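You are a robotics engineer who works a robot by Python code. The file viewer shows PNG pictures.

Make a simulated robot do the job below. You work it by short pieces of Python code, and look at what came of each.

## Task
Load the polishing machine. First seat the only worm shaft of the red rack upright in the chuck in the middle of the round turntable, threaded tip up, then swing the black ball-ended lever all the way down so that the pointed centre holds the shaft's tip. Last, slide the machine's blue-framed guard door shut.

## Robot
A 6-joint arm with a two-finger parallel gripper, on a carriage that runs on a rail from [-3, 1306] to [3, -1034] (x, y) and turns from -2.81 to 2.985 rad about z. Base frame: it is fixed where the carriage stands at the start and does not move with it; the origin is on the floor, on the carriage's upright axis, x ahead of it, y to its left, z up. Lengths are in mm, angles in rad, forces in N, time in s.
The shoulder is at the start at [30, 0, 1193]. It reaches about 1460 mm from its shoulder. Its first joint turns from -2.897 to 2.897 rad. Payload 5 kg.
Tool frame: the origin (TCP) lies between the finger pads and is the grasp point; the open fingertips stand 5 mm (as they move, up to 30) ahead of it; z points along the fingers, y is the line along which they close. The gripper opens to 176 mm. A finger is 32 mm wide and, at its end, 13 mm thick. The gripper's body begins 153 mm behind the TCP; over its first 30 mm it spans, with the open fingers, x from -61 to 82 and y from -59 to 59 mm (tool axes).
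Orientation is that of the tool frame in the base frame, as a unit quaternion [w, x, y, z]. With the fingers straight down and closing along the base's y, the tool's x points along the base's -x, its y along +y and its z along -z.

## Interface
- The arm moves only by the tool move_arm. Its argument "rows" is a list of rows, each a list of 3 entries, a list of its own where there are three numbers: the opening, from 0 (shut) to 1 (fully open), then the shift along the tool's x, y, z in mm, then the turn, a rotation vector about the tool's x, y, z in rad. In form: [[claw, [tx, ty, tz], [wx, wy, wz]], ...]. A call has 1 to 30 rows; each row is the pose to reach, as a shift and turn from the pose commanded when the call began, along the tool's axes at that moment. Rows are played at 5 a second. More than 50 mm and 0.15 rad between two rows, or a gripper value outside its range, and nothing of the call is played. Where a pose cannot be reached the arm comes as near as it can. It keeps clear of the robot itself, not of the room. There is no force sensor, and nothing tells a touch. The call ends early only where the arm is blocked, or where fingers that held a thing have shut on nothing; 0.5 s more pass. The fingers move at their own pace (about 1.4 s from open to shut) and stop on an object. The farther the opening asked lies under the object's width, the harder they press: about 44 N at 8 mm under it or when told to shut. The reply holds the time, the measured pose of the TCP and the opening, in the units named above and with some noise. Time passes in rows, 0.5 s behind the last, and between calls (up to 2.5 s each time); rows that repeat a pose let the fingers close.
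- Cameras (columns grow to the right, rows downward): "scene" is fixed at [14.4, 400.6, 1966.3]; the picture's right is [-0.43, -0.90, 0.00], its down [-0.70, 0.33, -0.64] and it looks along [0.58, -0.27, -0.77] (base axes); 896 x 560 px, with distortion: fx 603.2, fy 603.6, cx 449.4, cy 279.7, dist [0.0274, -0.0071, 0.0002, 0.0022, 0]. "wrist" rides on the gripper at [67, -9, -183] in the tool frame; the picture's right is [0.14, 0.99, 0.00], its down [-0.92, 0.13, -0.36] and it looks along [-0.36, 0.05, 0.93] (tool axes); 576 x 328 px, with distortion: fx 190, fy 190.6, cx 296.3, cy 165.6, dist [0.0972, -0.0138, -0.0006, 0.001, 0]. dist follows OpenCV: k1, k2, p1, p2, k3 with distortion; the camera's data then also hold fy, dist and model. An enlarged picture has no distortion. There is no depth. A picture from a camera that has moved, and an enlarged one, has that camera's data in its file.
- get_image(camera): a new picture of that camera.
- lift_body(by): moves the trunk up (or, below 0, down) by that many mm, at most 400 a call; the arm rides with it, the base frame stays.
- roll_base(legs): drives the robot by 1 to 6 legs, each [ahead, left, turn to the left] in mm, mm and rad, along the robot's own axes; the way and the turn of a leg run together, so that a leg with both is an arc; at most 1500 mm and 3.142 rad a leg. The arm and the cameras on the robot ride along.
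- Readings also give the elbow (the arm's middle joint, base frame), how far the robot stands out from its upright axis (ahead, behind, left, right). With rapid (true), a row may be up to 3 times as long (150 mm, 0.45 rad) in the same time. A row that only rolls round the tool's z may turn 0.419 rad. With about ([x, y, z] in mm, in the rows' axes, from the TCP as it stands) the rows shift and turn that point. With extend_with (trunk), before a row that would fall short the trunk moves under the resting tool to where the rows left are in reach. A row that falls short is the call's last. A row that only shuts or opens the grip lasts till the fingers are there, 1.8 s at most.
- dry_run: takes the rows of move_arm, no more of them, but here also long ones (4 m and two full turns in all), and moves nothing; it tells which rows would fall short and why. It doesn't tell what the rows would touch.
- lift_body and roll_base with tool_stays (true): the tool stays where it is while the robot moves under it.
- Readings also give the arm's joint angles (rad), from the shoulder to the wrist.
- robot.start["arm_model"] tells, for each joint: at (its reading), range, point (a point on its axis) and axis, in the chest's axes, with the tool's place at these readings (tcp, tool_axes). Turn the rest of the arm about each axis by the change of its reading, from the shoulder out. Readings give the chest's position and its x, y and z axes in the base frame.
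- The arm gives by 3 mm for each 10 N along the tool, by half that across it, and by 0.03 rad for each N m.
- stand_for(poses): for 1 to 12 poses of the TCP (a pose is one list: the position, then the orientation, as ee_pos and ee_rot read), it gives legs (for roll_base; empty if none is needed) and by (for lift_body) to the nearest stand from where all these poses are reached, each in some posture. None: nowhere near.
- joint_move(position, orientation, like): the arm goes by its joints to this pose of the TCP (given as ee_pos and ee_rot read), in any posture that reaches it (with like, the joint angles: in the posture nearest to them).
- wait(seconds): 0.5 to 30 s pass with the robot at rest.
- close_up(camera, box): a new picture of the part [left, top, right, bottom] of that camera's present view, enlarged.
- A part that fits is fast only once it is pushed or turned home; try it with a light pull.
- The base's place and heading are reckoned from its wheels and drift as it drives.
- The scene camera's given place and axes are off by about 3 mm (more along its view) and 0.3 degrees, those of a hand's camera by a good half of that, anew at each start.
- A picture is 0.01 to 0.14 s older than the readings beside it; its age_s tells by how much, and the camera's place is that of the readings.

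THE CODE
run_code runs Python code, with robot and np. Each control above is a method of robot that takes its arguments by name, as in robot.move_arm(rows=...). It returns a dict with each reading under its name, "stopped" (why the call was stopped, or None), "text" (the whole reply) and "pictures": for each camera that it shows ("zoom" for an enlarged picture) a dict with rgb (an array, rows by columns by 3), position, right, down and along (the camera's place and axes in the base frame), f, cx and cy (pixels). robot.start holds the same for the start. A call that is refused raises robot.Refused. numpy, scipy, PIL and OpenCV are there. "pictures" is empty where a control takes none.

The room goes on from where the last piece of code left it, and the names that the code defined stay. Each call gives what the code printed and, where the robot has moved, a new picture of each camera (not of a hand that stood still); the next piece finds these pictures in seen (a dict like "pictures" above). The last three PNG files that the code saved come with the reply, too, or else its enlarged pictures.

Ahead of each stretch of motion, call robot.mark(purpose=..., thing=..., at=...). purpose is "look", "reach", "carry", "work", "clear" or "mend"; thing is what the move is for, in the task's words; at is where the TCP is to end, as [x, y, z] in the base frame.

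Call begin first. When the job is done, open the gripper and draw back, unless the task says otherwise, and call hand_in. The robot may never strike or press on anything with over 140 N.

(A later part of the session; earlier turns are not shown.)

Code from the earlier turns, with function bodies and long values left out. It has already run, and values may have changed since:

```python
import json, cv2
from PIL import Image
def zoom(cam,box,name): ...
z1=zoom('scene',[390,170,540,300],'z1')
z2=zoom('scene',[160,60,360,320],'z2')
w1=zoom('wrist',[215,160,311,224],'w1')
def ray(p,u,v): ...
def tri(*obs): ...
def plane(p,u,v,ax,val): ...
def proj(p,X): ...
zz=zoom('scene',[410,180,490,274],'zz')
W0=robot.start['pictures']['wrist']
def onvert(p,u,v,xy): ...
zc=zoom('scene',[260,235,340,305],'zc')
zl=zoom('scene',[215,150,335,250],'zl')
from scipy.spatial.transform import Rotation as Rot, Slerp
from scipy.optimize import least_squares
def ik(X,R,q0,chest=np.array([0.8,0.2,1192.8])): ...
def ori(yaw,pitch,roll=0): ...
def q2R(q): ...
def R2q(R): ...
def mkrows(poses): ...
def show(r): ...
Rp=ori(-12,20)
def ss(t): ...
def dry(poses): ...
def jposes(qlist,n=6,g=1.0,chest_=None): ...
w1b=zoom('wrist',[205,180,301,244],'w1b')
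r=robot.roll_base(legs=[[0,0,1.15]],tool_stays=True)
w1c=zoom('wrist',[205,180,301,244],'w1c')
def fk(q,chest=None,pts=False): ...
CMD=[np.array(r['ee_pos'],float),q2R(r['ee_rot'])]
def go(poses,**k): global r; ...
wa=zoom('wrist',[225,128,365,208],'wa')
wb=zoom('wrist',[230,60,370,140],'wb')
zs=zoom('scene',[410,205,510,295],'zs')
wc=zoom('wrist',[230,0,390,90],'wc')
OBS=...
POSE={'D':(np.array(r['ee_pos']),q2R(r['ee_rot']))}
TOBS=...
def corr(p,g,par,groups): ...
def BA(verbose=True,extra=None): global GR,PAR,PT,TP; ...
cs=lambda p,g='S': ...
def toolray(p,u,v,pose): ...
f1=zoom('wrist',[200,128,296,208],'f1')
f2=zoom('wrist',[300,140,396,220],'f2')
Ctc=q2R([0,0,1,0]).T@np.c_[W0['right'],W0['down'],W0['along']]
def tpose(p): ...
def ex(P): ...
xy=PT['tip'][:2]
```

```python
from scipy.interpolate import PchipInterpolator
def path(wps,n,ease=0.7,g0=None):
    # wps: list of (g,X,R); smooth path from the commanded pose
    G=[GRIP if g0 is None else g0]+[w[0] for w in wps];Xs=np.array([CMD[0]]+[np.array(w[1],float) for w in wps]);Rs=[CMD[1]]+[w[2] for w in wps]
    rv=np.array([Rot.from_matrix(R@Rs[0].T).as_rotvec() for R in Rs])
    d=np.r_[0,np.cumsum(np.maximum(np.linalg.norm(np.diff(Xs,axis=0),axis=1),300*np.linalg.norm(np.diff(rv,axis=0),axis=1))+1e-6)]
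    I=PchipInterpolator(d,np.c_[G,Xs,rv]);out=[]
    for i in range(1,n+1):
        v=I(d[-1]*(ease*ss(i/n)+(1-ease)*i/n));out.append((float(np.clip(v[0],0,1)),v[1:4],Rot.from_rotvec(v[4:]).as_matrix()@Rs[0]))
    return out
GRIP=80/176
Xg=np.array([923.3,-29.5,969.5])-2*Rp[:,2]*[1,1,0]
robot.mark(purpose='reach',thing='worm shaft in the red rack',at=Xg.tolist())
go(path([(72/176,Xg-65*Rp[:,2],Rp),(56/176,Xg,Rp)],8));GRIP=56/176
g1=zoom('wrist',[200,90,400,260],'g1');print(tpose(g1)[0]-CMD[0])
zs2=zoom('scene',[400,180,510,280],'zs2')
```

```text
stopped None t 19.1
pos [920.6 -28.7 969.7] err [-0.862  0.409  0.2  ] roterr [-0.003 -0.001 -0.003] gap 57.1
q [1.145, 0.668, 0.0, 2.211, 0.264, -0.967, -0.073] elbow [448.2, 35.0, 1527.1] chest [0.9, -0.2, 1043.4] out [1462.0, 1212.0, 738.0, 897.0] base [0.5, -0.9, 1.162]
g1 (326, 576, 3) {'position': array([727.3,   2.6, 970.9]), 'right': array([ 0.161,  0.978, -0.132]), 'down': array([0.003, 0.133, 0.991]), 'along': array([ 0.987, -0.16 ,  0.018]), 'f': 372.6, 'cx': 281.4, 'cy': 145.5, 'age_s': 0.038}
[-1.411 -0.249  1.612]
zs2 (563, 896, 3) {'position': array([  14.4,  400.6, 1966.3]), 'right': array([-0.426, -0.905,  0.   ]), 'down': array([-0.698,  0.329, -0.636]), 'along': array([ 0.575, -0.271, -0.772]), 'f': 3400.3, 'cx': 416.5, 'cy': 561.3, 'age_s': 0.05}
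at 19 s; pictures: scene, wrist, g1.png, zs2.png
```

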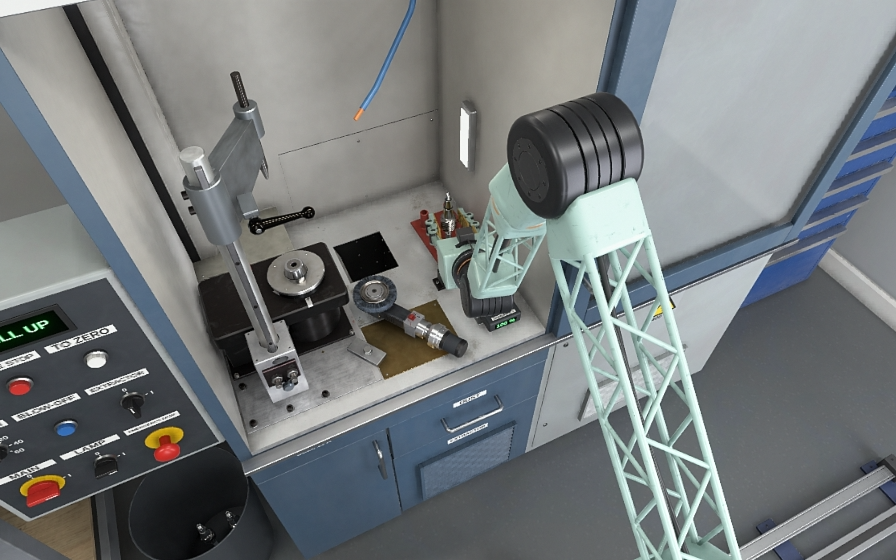

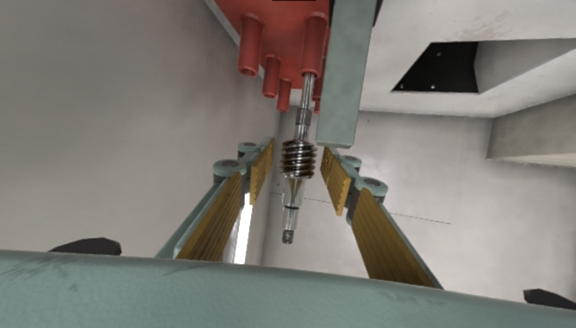

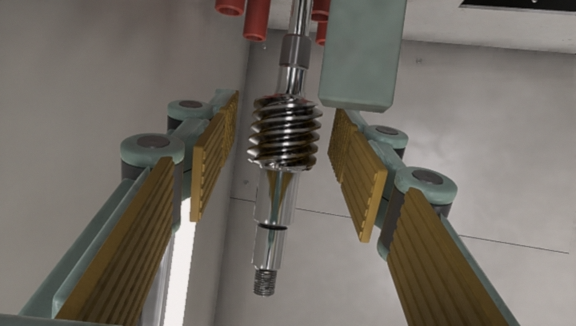

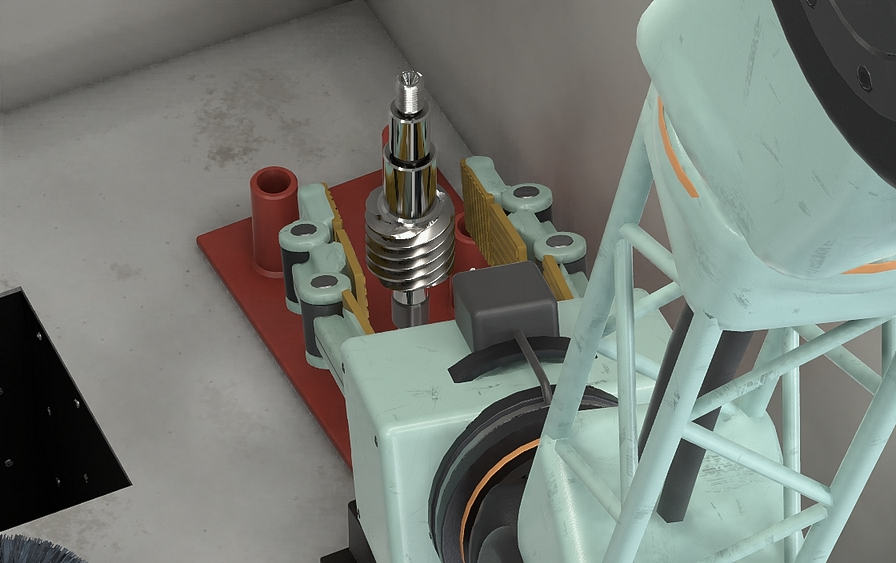

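```python
ga=zoom('wrist',[240,196,336,250],'ga');gb=zoom('wrist',[236,55,332,109],'gb')
go([(0.0,CMD[0],CMD[1])]);GRIP=0.0
gc=zoom('wrist',[240,196,336,250],'gc')
if 28<r['finger_gap']<42:
    robot.mark(purpose='carry',thing='worm shaft to the chuck',at=[897,337,1125])
    go(path([(0,CMD[0]+[0,0,110],CMD[1])],8))
    h1=zoom('wrist',[240,196,336,250],'h1');h2=zoom('wrist',[268,4,364,58],'h2')
    hs=zoom('scene',[400,135,500,255],'hs')
    Image.fromarray(np.vstack([np.hstack([ga['rgb'],gb['rgb']]),np.hstack([gc['rgb'],h1['rgb']])])).save('m.png')
```

```text
ga (326, 576, 3) {'position': array([727.3,   2.6, 970.9]), 'right': array([ 0.161,  0.978, -0.132]), 'down': array([0.003, 0.133, 0.991]), 'along': array([ 0.987, -0.16 ,  0.018]), 'f': 1150.3, 'cx': 337.3, 'cy': -178.2, 'age_s': 0.038}
gb (326, 576, 3) {'position': array([727.3,   2.6, 970.9]), 'right': array([ 0.161,  0.978, -0.132]), 'down': array([0.003, 0.133, 0.991]), 'along': array([ 0.987, -0.16 ,  0.018]), 'f': 1157.7, 'cx': 361.3, 'cy': 657.8, 'age_s': 0.038}
stopped None t 20.0
pos [920.6 -28.8 969.5] err [-0.862  0.309  0.   ] roterr [-0.001  0.001 -0.002] gap 36.6
q [1.147, 0.668, 0.0, 2.211, 0.262, -0.967, -0.073] elbow [448.2, 35.0, 1527.1] chest [1.0, -0.2, 1043.3] out [1462.0, 1212.0, 738.0, 895.0] base [0.5, -0.9, 1.162]
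gc (326, 576, 3) {'position': array([727.3,   2.5, 970.8]), 'right': array([ 0.161,  0.978, -0.131]), 'down': array([0.003, 0.132, 0.991]), 'along': array([ 0.987, -0.16 ,  0.018]), 'f': 1150.3, 'cx': 337.3, 'cy': -178.2, 'age_s': 0.056}
stopped None t 22.1
pos [ 921.5  -28.1 1081.1] err [0.038 1.009 1.6  ] roterr [-0.003  0.001 -0.003] gap 36.6
q [1.145, 0.497, 0.0, 2.169, 0.316, -0.763, -0.154] elbow [361.8, 34.8, 1593.7] chest [1.2, -0.2, 1043.3] out [1462.0, 1212.0, 738.0, 896.0] base [0.5, -0.9, 1.162]
h1 (326, 576, 3) {'position': array([ 729.3,    3.6, 1080.9]), 'right': array([ 0.163,  0.978, -0.131]), 'down': array([0.005, 0.132, 0.991]), 'along': array([ 0.987, -0.162,  0.016]), 'f': 1150.3, 'cx': 337.3, 'cy': -178.2, 'age_s': 0.043}
h2 (326, 576, 3) {'position': array([ 729.3,    3.6, 1080.9]), 'right': array([ 0.163,  0.978, -0.131]), 'down': array([0.005, 0.132, 0.991]), 'along': array([ 0.987, -0.162,  0.016]), 'f': 1181.5, 'cx': 171.0, 'cy': 956.7, 'age_s': 0.043}
hs (563, 896, 3) {'position': array([  14.4,  400.6, 1966.3]), 'right': array([-0.426, -0.905,  0.   ]), 'down': array([-0.698,  0.329, -0.636]), 'along': array([ 0.575, -0.271, -0.772]), 'f': 2836.2, 'cx': 445.3, 'cy': 679.1, 'age_s': 0.021}
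at 22 s; pictures: scene, wrist, h2.png, hs.png, m.png
```

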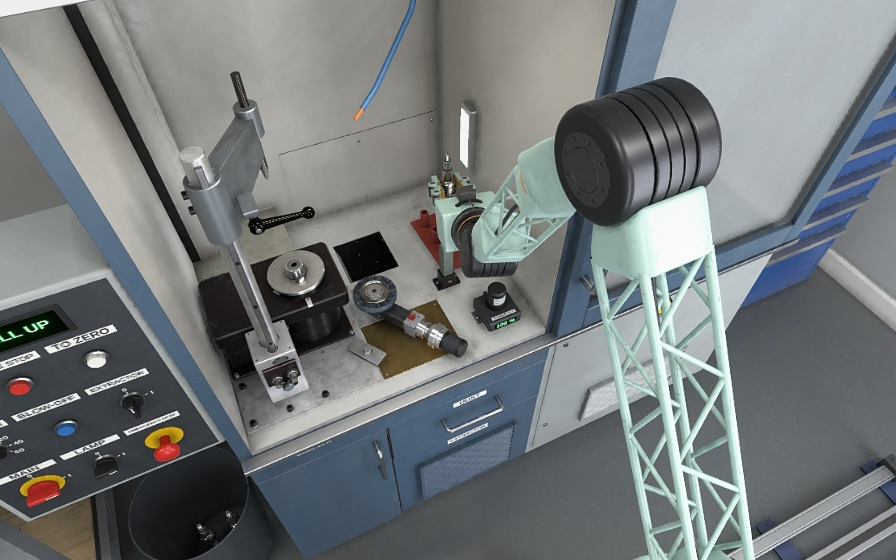

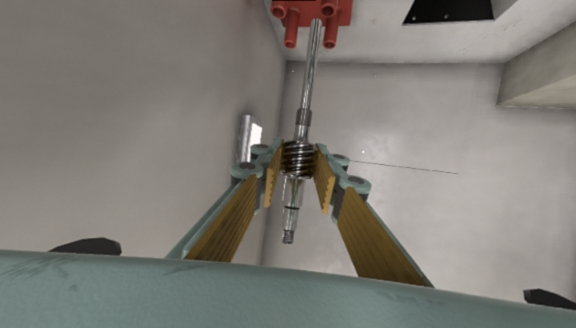

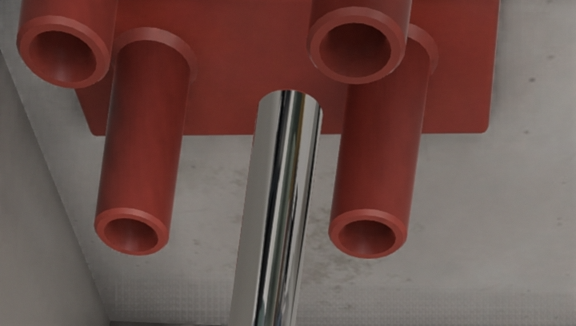

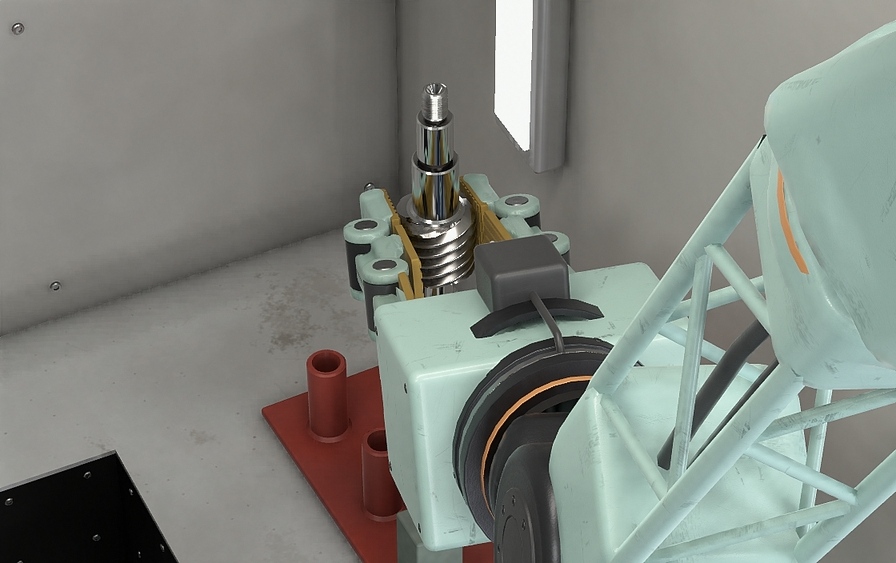

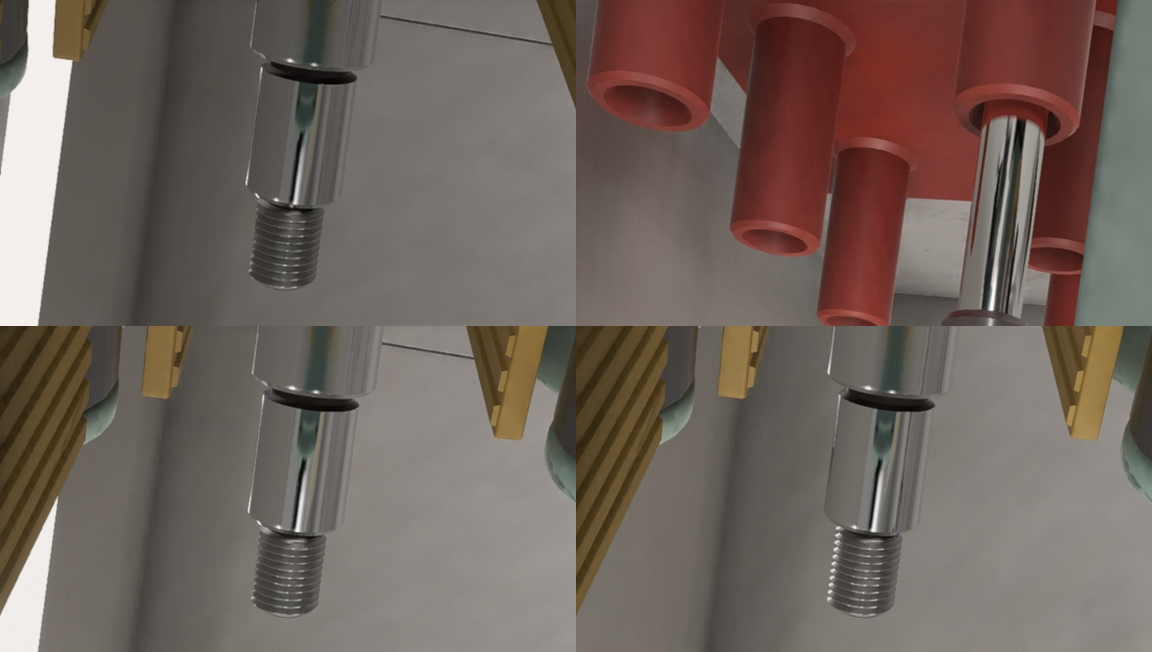

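```python
POSE['E']=tpose(ga);POSE['F']=tpose(h1)
OBS['tip'].append((ga,282,280,'E'))
OBS['tFR'].append((gb,649,101,'E'))
OBS['tMR']+=[(gb,775,237,'E'),(h2,63.5,54,'F')]
OBS['tBL'].append((h2,367.5,233,'F'))
OBS['tBR']=[(h2,131.5,231,'F'),(wb,218,205,'D')]
OBS['tML']=[(zz,364,293,'S'),(h2,356.5,45,'F'),(gb,1063,256,'E')]
OBS['tFL']=[(wb,298.5,110,'D'),(gb,1017,115,'E')]
TOBS['stip']=([-80,0,-25],[(hs,434.5,89,'S','F'),(h1,285,280,'F','F'),(zs2,411,76,'S','E')])
BA(extra=ex)
Tt=POSE['F'][0]+POSE['F'][1]@PT['stip'];print(Tt)
Bb,s=onvert(cs(h2,'F'),290.5,110,Tt[:2]);print('bottom',Bb,'len',Tt[2]-Bb[2],'dia',s*65)
print('centre tip',onvert(cs(zl),405,167,PT['chuck'][:2]),onvert(cs(z2),394,32,PT['chuck'][:2]))
print(onvert(cs(zc),397,236,PT['chuck'][:2]))
# dark box on top of the hand
for uv in [(476,244),(549,234),(567,265),(491,281)]:
    o,d=toolray(cs(hs),*uv,POSE['F']);print([(o+d*(x-o[0])/d[0]).round() for x in(-70,-80,-90)])
Image.fromarray(zc['rgb'][186:286,322:472]).resize((900,600),Image.BICUBIC).save('hole.png')
```

```text
par/sig [   2.4   -0.3   -0.8    0.7    0.    -0.6    0.2   -0.6   -1.3    0.3
   -1.7   -2.8   -0.5   -0.1   -0.1   -1.1    0.4    0.2   -0.5    0.2
   -0.     1.    -0.4   -0.2   -0.    -0.1   -0.     0.9    0.3   -0.2
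    1.    -1.8    0.    -1.9   -2.1    3.6    3.1    0.2    1.     0.5
    5.   -21.3 -351.1   -0.2 -177.3   -0.1   -0.4   -0.8   -0.5    1.7
   -0.1] rms 5.747068501239707 max 54.328375834418694
par [ 4.878 -0.662 -3.249  0.003  0.    -0.002  0.261 -0.726 -1.526  0.001
 -0.004 -0.007 -1.356 -0.282 -0.001]
tip [ 917.5  -27.8 1060.7] [1.3 0.6 0.9]
tFR [927.3 -97.5 881.5] [1.8 0.8 1.1]
tMR [1001.2  -98.4  872.8] [1.9 0.8 1.2]
tBL [1066.4  -26.3  872.9] [2.1 0.8 1.5]
sFR [852.8  -8.1 956.7] [1.6 0.6 0.8]
sFL [852.5  16.2 956.2] [1.7 0.6 0.8]
sBL [875.7  16.  956.4] [1.6 0.6 0.8]
chuck [ 895.7  338.8 1022.7] [2.8 0.9 2.5]
brush [853.  188.7 903.6] [2.8 0.7 3.2]
ball [ 720.5  306.4 1310.9] [2.2 0.9 1.8]
hub [ 709.4  386.2 1315.5] [2.2 1.1 1.7]
plFR [ 893.2 -124.4  834.5] [2.  1.  1.5]
scL [864.4  27.5 839.3] [2.  0.7 1.5]
scF [843.5   3.  852.4] [2.  0.7 1.5]
tBR [1048.3  -89.8  885.8] [3.3 1.1 1.5]
tML [1050.9  -40.3  821.5] [3.1 1.  1.9]
tFL [721.    7.2 959.9] [7.1 1.5 3. ]
Rtop [-16.2 -40.5  24.1] [0.5 0.5 1.8]
Ltop [-16.1  40.7  24. ] [0.5 0.5 1.8]
Rbot [ 15.8 -40.6  23.9] [0.5 0.5 1.9]
Lbot [15.8 40.5 23.9] [0.5 0.5 1.9]
stip [-79.4   1.6 -24.5] [1.  0.8 1.4]
[ 926.596  -27.937 1163.673]
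bottom [926.297 -29.71  938.186] len 225.48684315556557 dia 10.965469934688189
centre tip (array([ 895.748,  340.102, 1252.615]), np.float64(0.3168025734945312)) (array([ 895.795,  340.871, 1460.1  ]), np.float64(0.7004998733256704))
(array([ 895.664,  338.802, 1022.532]), np.float64(0.25850037292422057))
[array([ -70.,   20., -187.]), array([ -80.,   24., -211.]), array([ -90.,   29., -236.])]
[array([ -70.,  -10., -188.]), array([ -80.,   -5., -212.]), array([ -90.,    1., -237.])]
[array([ -70.,   -9., -222.]), array([ -80.,   -3., -245.]), array([ -90.,    2., -269.])]
[array([ -70.,   22., -226.]), array([ -80.,   27., -249.]), array([ -90.,   32., -273.])]
at 22 s; pictures: hole.png
```

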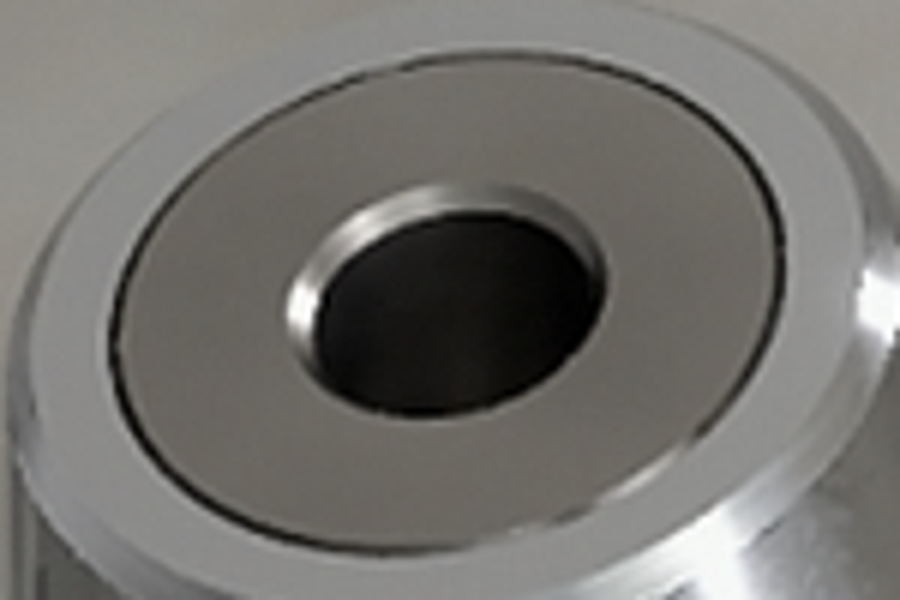

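```python
for k in OBS: OBS[k]=[(p,u-576 if p is gb else u,v,g) for p,u,v,g in OBS[k]]
OBS['chuck'][0]=(zc,322+447/6-.42,186+302/6-.42,'S')
BA(extra=ex)
Tt=POSE['F'][0]+POSE['F'][1]@PT['stip'];print(Tt)
Bb,s=onvert(cs(h2,'F'),290.5,110,Tt[:2]);print('bottom',Bb,'len',Tt[2]-Bb[2],'dia',s*65)
print('centre tip',onvert(cs(zl),405,167,PT['chuck'][:2]),onvert(cs(z2),394,32,PT['chuck'][:2]))
def crop(p,box,k,name):
    l,t,r_,b=box;im=Image.fromarray(p['rgb'][t:b,l:r_]).resize(((r_-l)*k,(b-t)*k),Image.BICUBIC);im.save(name+'.png')
    return lambda u,v:(l+(u+.5)/k-.5,t+(v+.5)/k-.5)
cb=crop(h2,(230,70,350,170),7,'cb')
```

```text
par/sig [ 0.7 -0.8 -0.4  0.6  0.5  0.5 -0.8  0.5 -0.5 -0.2 -1.  -0.5 -0.6 -0.3
  0.1 -0.9  0.2  0.3 -0.7  0.5 -0.2  0.8 -0.3 -0.3 -0.3 -0.   0.2  0.8
  0.5 -0.2  0.8 -1.5  0.7 -1.6 -0.5 -0.1  0.8  0.3 -0.2  1.1 -0.4 -0.6
 -0.2  0.1 -0.4 -0.6  0.2  0.4  0.1  0.  -0. ] rms 0.6734038910426885 max 3.01312519447373
par [ 1.454 -1.5   -1.423  0.002  0.002  0.002 -0.908  0.566 -0.626 -0.
 -0.003 -0.001 -1.689 -1.029  0.001]
tip [ 922.8  -29.6 1055.1] [1.  0.5 0.6]
tFR [926.5 -97.8 881.6] [1.4 0.7 0.9]
tMR [993.8 -94.9 881.9] [1.4 0.7 0.9]
tBL [1058.5  -24.2  881.9] [1.7 0.7 1.2]
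sFR [853.3  -8.1 956.3] [1.2 0.5 0.7]
sFL [853.1  16.2 955.8] [1.3 0.5 0.7]
sBL [876.2  15.9 956. ] [1.2 0.5 0.7]
chuck [ 897.9  338.4 1022.7] [2.4 0.8 2.3]
brush [854.1 188.7 904. ] [2.5 0.7 3.1]
ball [ 723.4  306.1 1309.8] [1.9 0.8 1.7]
hub [ 712.1  386.  1315.1] [1.9 1.  1.5]
plFR [ 892.7 -123.7  834.9] [1.6 0.9 1.3]
scL [864.9  27.7 839.4] [1.6 0.6 1.2]
scF [843.9   3.3 852.4] [1.6 0.6 1.2]
tBR [1059.7  -91.7  882.7] [2.6 0.9 1.3]
tML [989.9 -26.2 882.5] [1.5 0.6 0.9]
tFL [930.8 -30.9 878.3] [6.9 1.3 3. ]
Rtop [-16.  -40.5  24.9] [0.5 0.5 1.5]
Ltop [-16.   40.7  24.8] [0.5 0.5 1.4]
Rbot [ 15.9 -40.5  24.8] [0.5 0.5 1.5]
Lbot [15.8 40.5 24.7] [0.5 0.5 1.5]
stip [-80.3   0.9 -27.1] [0.9 0.7 1.3]
[ 924.377  -28.18  1165.445]
bottom [924.307 -28.616 943.193] len 222.25175782429255 dia 10.795900987731743
centre tip (array([ 897.922,  339.183, 1252.304]), np.float64(0.3165518396970828)) (array([ 897.955,  339.69 , 1459.625]), np.float64(0.6999453684655463))
at 22 s; pictures: cb.png
```

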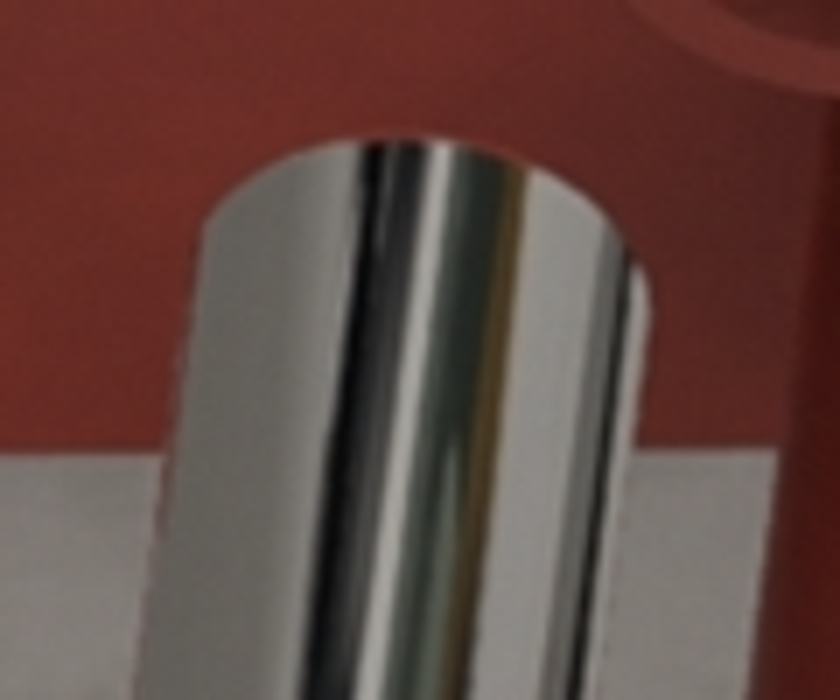

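```python
Rc=ori(45,20)
robot.mark(purpose='carry',thing='worm shaft to the chuck',at=[896,336,1125])
P=path([(0,[905,110,1150],ori(12,20)),(0,[892,294,1163],Rc)],16)
print(dry(P));go(P)
k1=zoom('wrist',[284,4,380,58],'k1');k2=zoom('wrist',[250,205,346,259],'k2')
k3=zoom('scene',[250,225,350,305],'k3');k4=zoom('scene',[240,140,340,230],'k4')
POSE['G']=tpose(k1);print(POSE['G'][0]-CMD[0])
Image.fromarray(np.vstack([k1['rgb'],k2['rgb']])).resize((1152,1304),Image.BICUBIC).save('m.png')
```

```text
every row is in reach
stopped None t 26.3
pos [ 891.2  293.8 1164.3] err [-0.8 -0.2  1.3] roterr [0.001 0.002 0.   ] gap 36.6
q [1.094, 0.447, 0.0, 1.995, -1.087, -0.768, 0.654] elbow [333.3, 49.5, 1609.9] chest [1.1, -0.2, 1043.3] out [1462.0, 1212.0, 738.0, 744.0] base [0.5, -0.9, 1.162]
k1 (326, 576, 3) {'position': array([ 759.2,  147.6, 1165.7]), 'right': array([-0.731,  0.671, -0.127]), 'down': array([-0.105,  0.073,  0.992]), 'along': array([0.674, 0.738, 0.017]), 'f': 1188.4, 'cx': 75.3, 'cy': 960.1, 'age_s': 0.033}
k2 (326, 576, 3) {'position': array([ 759.2,  147.6, 1165.7]), 'right': array([-0.731,  0.671, -0.127]), 'down': array([-0.105,  0.073,  0.992]), 'along': array([0.674, 0.738, 0.017]), 'f': 1151.2, 'cx': 278.0, 'cy': -230.9, 'age_s': 0.033}
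k3 (563, 896, 3) {'position': array([  14.4,  400.6, 1966.3]), 'right': array([-0.426, -0.905,  0.   ]), 'down': array([-0.698,  0.329, -0.636]), 'along': array([ 0.575, -0.271, -0.772]), 'f': 4248.6, 'cx': 1499.8, 'cy': 384.8, 'age_s': 0.044}
k4 (563, 896, 3) {'position': array([  14.4,  400.6, 1966.3]), 'right': array([-0.426, -0.905,  0.   ]), 'down': array([-0.698,  0.329, -0.636]), 'along': array([ 0.575, -0.271, -0.772]), 'f': 3782.5, 'cx': 1446.7, 'cy': 874.1, 'age_s': 0.044}
[-0.575 -2.556  2.618]
at 26 s; pictures: scene, wrist, k3.png, k4.png, m.png
```

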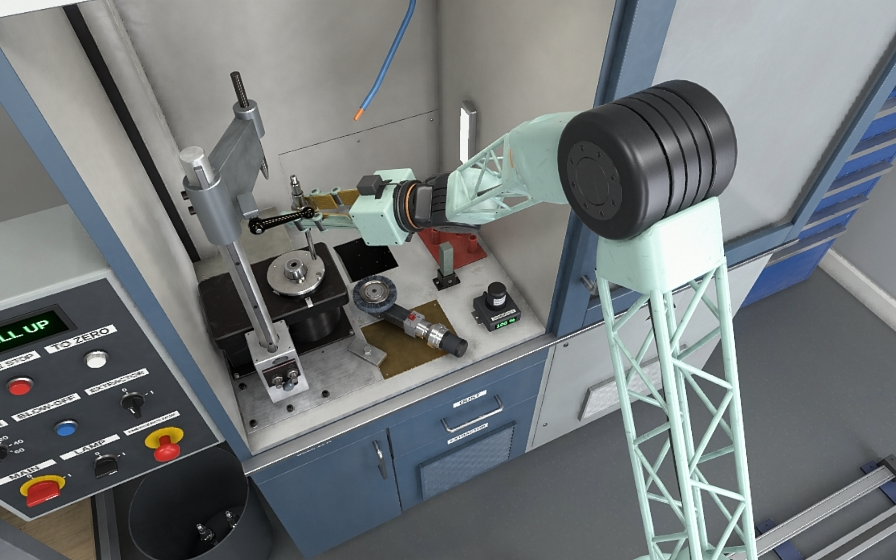

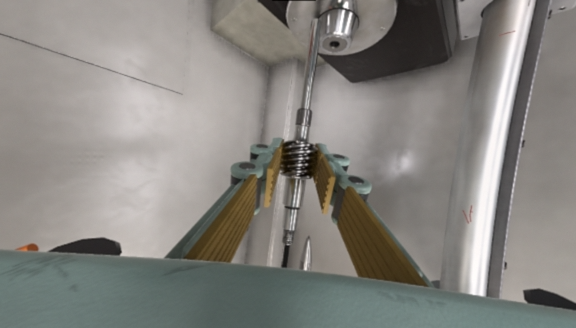

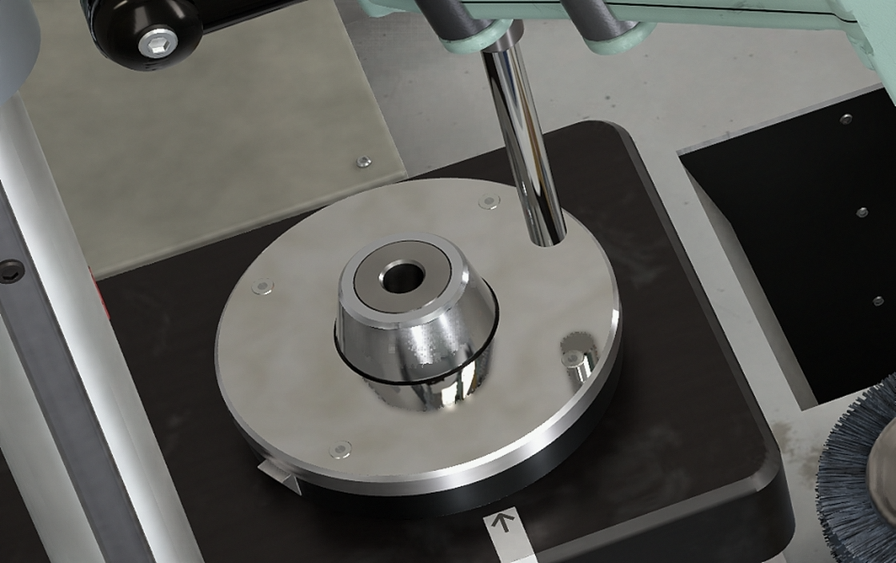

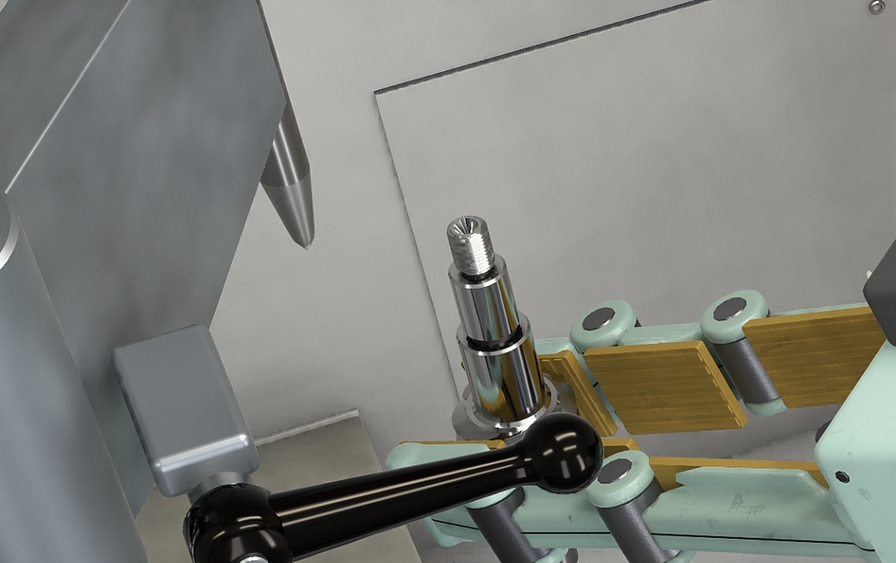

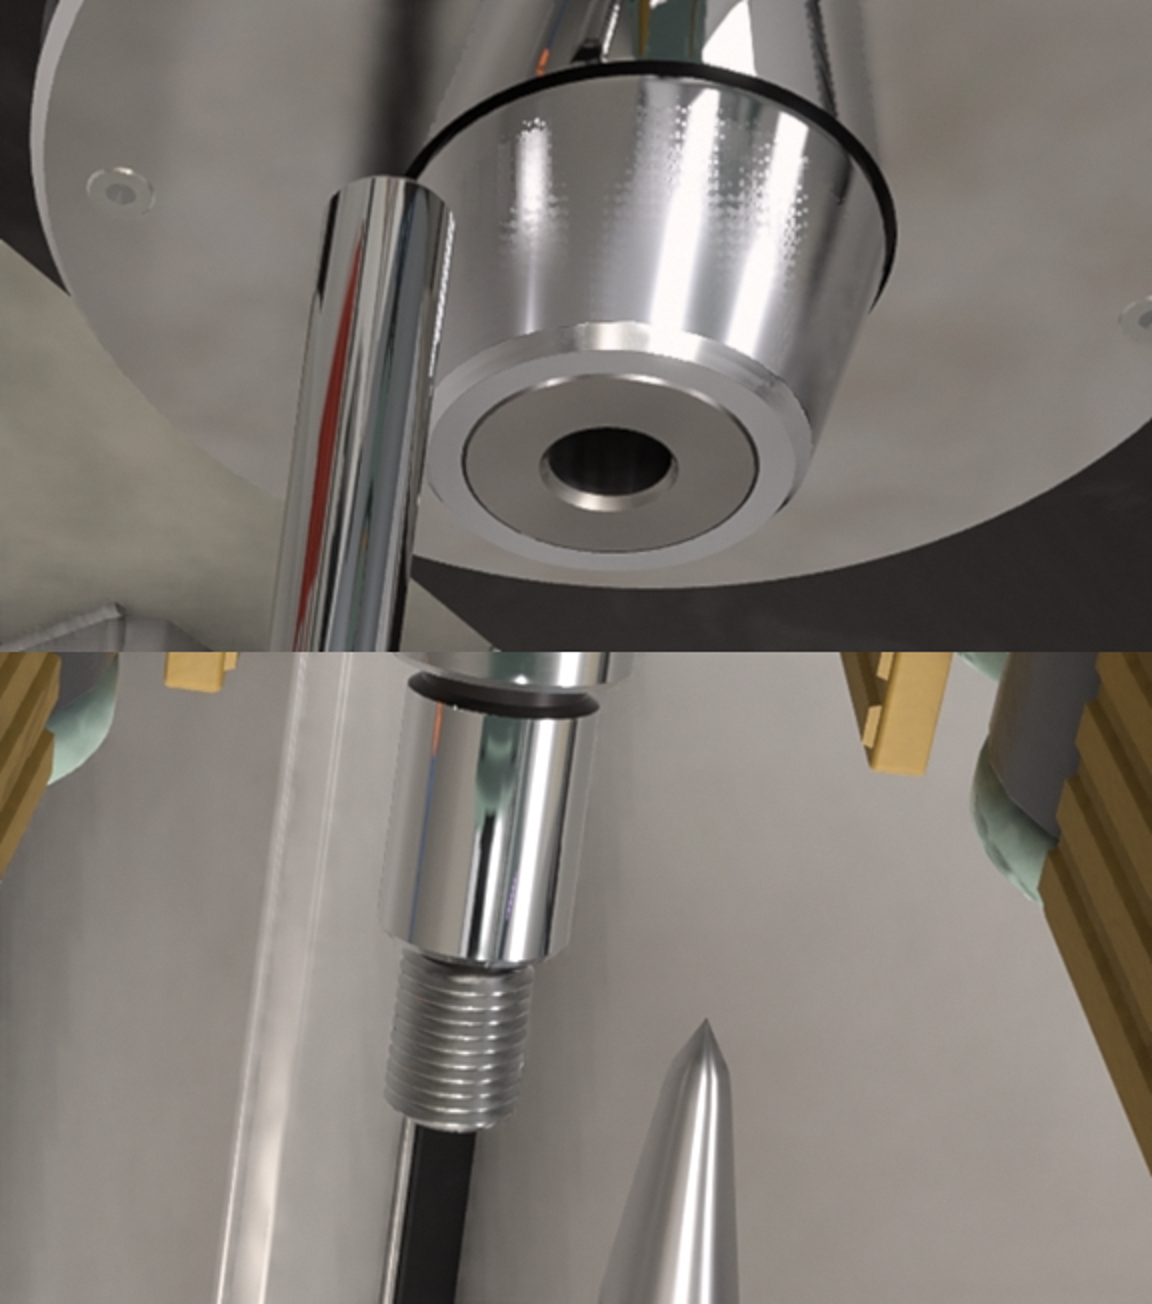

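```python
def m2(u,v): return (u+.5)/2-.5,(v+.5)/2-.5
OBS['chuck'].append((k1,*m2(609.5,468),'G'))
OBS['ctip']=[(k4,307.5,249,'S'),(k2,*m2(706.5,1017-652),'G')]
TOBS['stip'][1].extend([(k4,466,226,'S','G'),(k2,*m2(450,1105-652),'G','G')])
TOBS['stip'][1][1]=(h1,285,278.5,'F','F')
TOBS['sbot']=([128,0,48],[(k3,548,233.5,'S','G'),(k1,*m2(392,222),'G','G'),(h2,290.5,111.5,'F','F')])
BA(extra=ex)
def tw(k,g): return POSE[g][0]+POSE[g][1]@PT[k]
print('bot',tw('sbot','G'),'tip',tw('stip','G'))
print(tri((cs(k3),548,233.5),(cs(k1,'G'),*m2(392,222))),tri((cs(k4),466,226),(cs(k2,'G'),*m2(450,1105-652))),tri((cs(zc),*OBS['chuck'][0][1:3]),(cs(k1,'G'),*m2(609.5,468))))
def overlay(p,g,circles,half=45,k=6):
    c=cs(p,g);u,v=proj(c,circles[0][0]);l,t=int(u-half),int(v-half)
    im=np.array(Image.fromarray(p['rgb']).crop((l,t,l+2*half,t+2*half)).resize((2*half*k,2*half*k),Image.BICUBIC))
    for X,rad in circles:
        for a in np.linspace(0,2*np.pi,40,endpoint=False):
            q=(proj(c,X+rad*np.array([np.cos(a),np.sin(a),0]))-[l,t]+.5)*k-.5
            cv2.circle(im,(int(round(q[0])),int(round(q[1]))),1,(0,255,0),-1)
    return im
B=tw('sbot','G');T=tw('stip','G');H=PT['chuck']
im=np.vstack([np.hstack([overlay(k3,'S',[(B,5.35)]),overlay(k3,'S',[(H,6.9)]),overlay(k4,'S',[(T,4.4)])]),np.hstack([overlay(k1,'G',[(B,5.35)]),overlay(k1,'G',[(H,6.9)]),overlay(k2,'G',[(T,4.4)])])])
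Image.fromarray(im).save('ov.png')
print('nozzle',tri((seen['scene'],356,120),(seen['wrist'],37,248)))
```

```text
par/sig [ 1.  -1.2 -0.2  0.5  0.3  1.2 -0.7  0.2 -0.1 -0.5 -0.8 -0.1 -0.2 -0.2
 -0.1 -0.9  0.2  0.3 -0.6  0.6 -0.1  0.9 -0.2 -0.  -0.   0.   0.2  1.1
  0.4 -0.2  1.  -2.1  0.4 -1.6 -0.5 -0.2  0.9  0.3 -0.3  1.2 -0.4 -0.6
 -0.1  0.1 -0.4 -0.2  0.1  0.2 -0.1 -0.  -0.3 -0.2  0.1 -0.2 -0.3 -0.1
  0.2] rms 0.6605451984158179 max 3.2329743971181983
par [ 2.045 -2.408 -0.616  0.002  0.001  0.005 -0.799  0.212 -0.075 -0.001
 -0.002 -0.    -0.728 -0.624 -0.   ]
tip [ 923.5  -29.7 1055. ] [0.8 0.5 0.6]
tFR [927.4 -97.6 881.3] [1.2 0.7 0.9]
tMR [994.7 -94.8 881.7] [1.2 0.6 0.8]
tBL [1059.5  -24.2  881.7] [1.6 0.6 1.2]
sFR [854.3  -8.1 956. ] [0.9 0.5 0.6]
sFL [854.2  16.3 955.5] [1.1 0.5 0.7]
sBL [877.3  16.  955.8] [1.  0.5 0.7]
chuck [ 899.1  338.3 1023.5] [0.8 0.6 0.9]
brush [855.3 188.9 904.3] [2.  0.6 2.8]
ball [ 724.2  305.6 1310.5] [1.4 0.7 1.4]
hub [ 713.2  385.5 1315.7] [1.3 0.8 1.2]
plFR [ 893.5 -123.4  834.5] [1.4 0.8 1.2]
scL [866.4  27.9 838.7] [1.3 0.5 1.2]
scF [845.3   3.5 851.7] [1.3 0.5 1.1]
tBR [1060.6  -91.5  882.6] [2.4 0.9 1.3]
tML [990.8 -26.1 882.3] [1.3 0.6 0.9]
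tFL [931.7 -30.7 878.1] [6.9 1.2 3. ]
ctip [ 899.2  338.2 1252.5] [0.7 0.7 0.7]
Rtop [-16.  -40.4  25.7] [0.5 0.5 1.3]
Ltop [-16.1  40.8  25.6] [0.5 0.5 1.3]
Rbot [ 16.  -40.4  25.6] [0.5 0.5 1.4]
Lbot [15.8 40.6 25.6] [0.5 0.5 1.4]
stip [-80.1   1.  -25.9] [0.7 0.6 0.8]
sbot [128.2   1.1  50.4] [0.8 0.6 1.3]
bot [ 892.693  294.831 1027.905] tip [ 893.146  294.21  1249.708]
(array([ 892.563,  294.838, 1027.919]), [0.0, 0.0]) (array([ 893.011,  294.272, 1249.478]), [0.1, 0.1]) (array([ 899.063,  338.26 , 1023.463]), [0.0, 0.0])
nozzle (array([ 993.336,  141.225, 1250.672]), [1.6, 1.6])
at 26 s; pictures: ov.png
```

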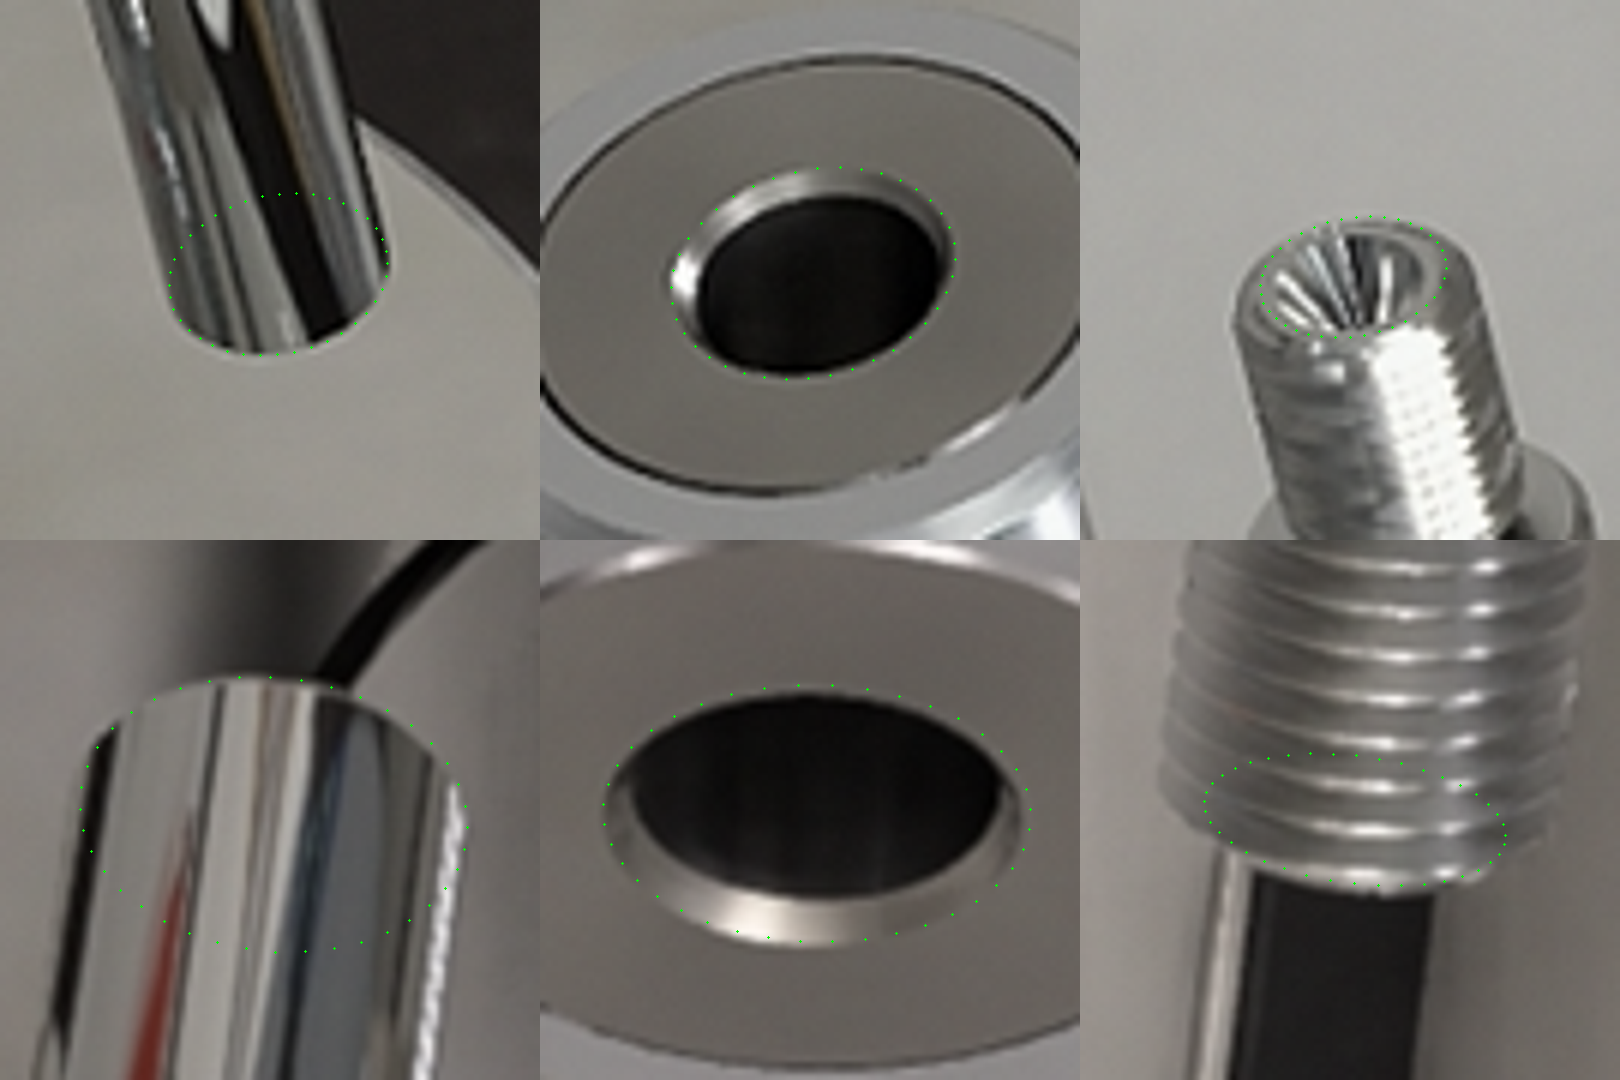

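```python
go(path([(0,CMD[0]+[6.5,43.5,-0.8],CMD[1])],7))
def check(tag):
    global k1,k2,k3,k4
    k1=robot.close_up(camera='wrist',box=[268,4,364,58])['pictures']['zoom'];k2=robot.close_up(camera='wrist',box=[250,205,346,259])['pictures']['zoom']
    k3=robot.close_up(camera='scene',box=[250,225,350,305])['pictures']['zoom'];k4=robot.close_up(camera='scene',box=[240,140,340,230])['pictures']['zoom']
    POSE[tag]=tpose(k1);B=tw('sbot',tag);T=tw('stip',tag);print('cam-cmd',POSE[tag][0]-CMD[0],'B-H',B-H,'T-H',T-H)
    im=np.vstack([np.hstack([overlay(k3,'S',[(H,6.9),(B,5.35),(H,14.6)],85,4),overlay(k4,'S',[(T,4.4)],85,4)]),np.hstack([overlay(k1,'G',[(H,6.9),(B,5.35),(H,14.6)],85,4),overlay(k2,'G',[(T,4.4)],85,4)])])
    Image.fromarray(im).save('ov.png')
check('H')
```

```text
stopped None t 28.2
pos [ 898.   337.9 1162.9] err [-0.5  0.4  0.7] roterr [ 0.001  0.002 -0.005] gap 36.6
q [1.026, 0.463, 0.0, 1.97, -1.021, -0.726, 0.634] elbow [342.0, 69.5, 1606.4] chest [1.1, -0.2, 1043.3] out [1462.0, 1212.0, 738.0, 732.0] base [0.5, -0.9, 1.162]
cam-cmd [-1.032  0.888  2.615] B-H [-0.133  3.449  3.621] T-H [ -0.07    2.884 225.424]
at 28 s; pictures: scene, wrist, ov.png
```

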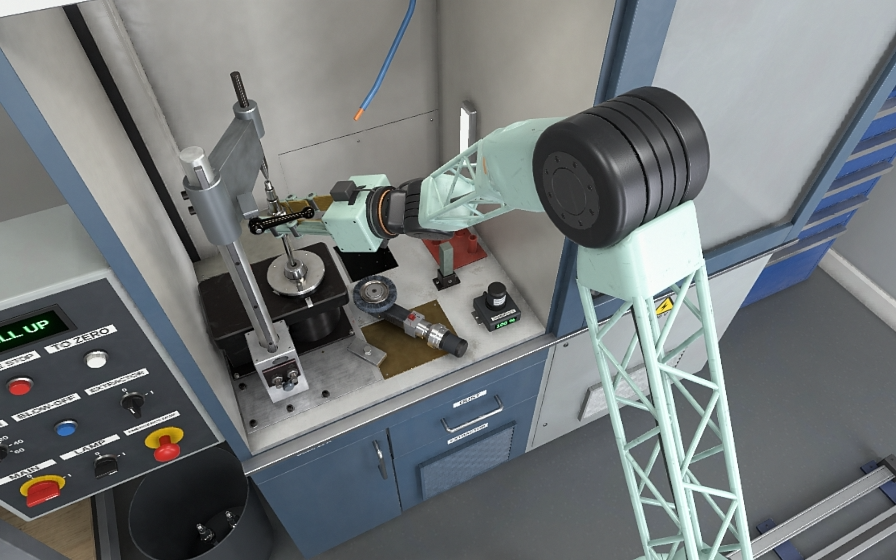

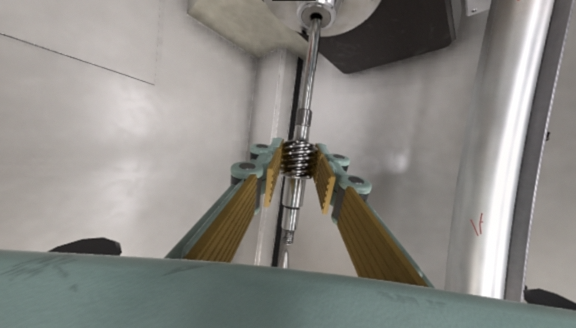

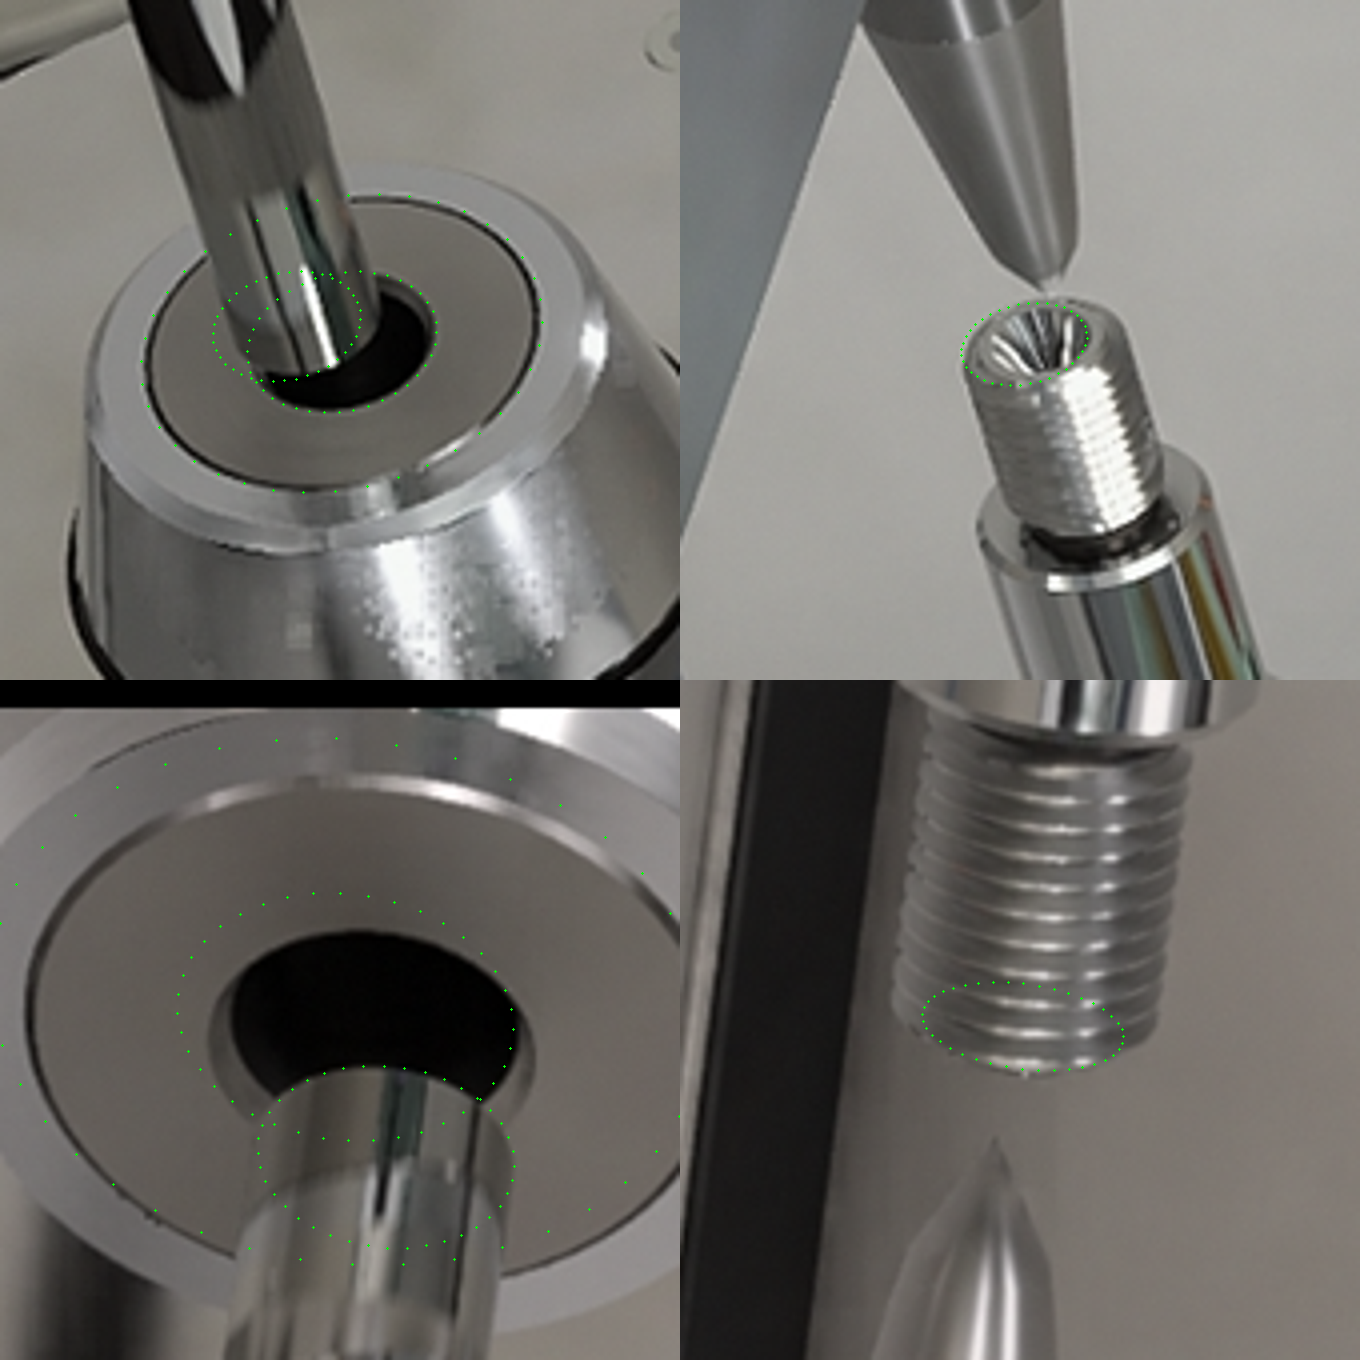

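```python
B=tw('sbot','H');T=tw('stip','H');C=PT['ctip']
c3,c1,c4,c2=cs(k3),cs(k1,'G'),cs(k4),cs(k2,'G')
s=least_squares(lambda d:np.r_[proj(c3,H+d)-proj(c3,B)-[4.25,-1.5],proj(c1,B-d)-proj(c1,H)-[6.75,9.2]],np.zeros(3));print('B-H',s.x,s.fun);dB=s.x
u,v=proj(c2,T);l,t=int(u-85),int(v-85);cp=np.array([l+(995-680+.5)/4-.5,t+(1135-680+.5)/4-.5])
s=least_squares(lambda d:np.r_[proj(c4,C+d)-proj(c4,T)-[2.8,-.6],proj(c2,T-d)-cp],np.zeros(3));print('T-C',s.x,s.fun);dT=s.x
```

```text
B-H [0.447 2.116 2.75 ] [ 0.21   0.636  0.234 -0.226]
T-C [ 0.788  1.86  -4.148] [ 0.537 -1.012 -0.59   0.319]
at 28 s; pictures: none, as the robot has not moved
```

```python
go([(0,CMD[0]+[-0.5,-2.1,-0.8],CMD[1])])
check('I')
```

```text
stopped None t 28.7
pos [ 897.6  337.1 1162. ] err [-0.4  1.7  0.6] roterr [ 0.001  0.    -0.003] gap 36.6
q [1.03, 0.463, 0.0, 1.974, -1.021, -0.73, 0.63] elbow [338.4, 70.0, 1602.2] chest [1.2, -0.2, 1043.3] out [1462.0, 1212.0, 738.0, 732.0] base [0.5, -0.9, 1.162]
cam-cmd [-1.149  1.477  0.496] B-H [-0.729  2.089  0.706] T-H [ -0.71    1.287 222.508]
at 29 s; pictures: scene, wrist, ov.png
```

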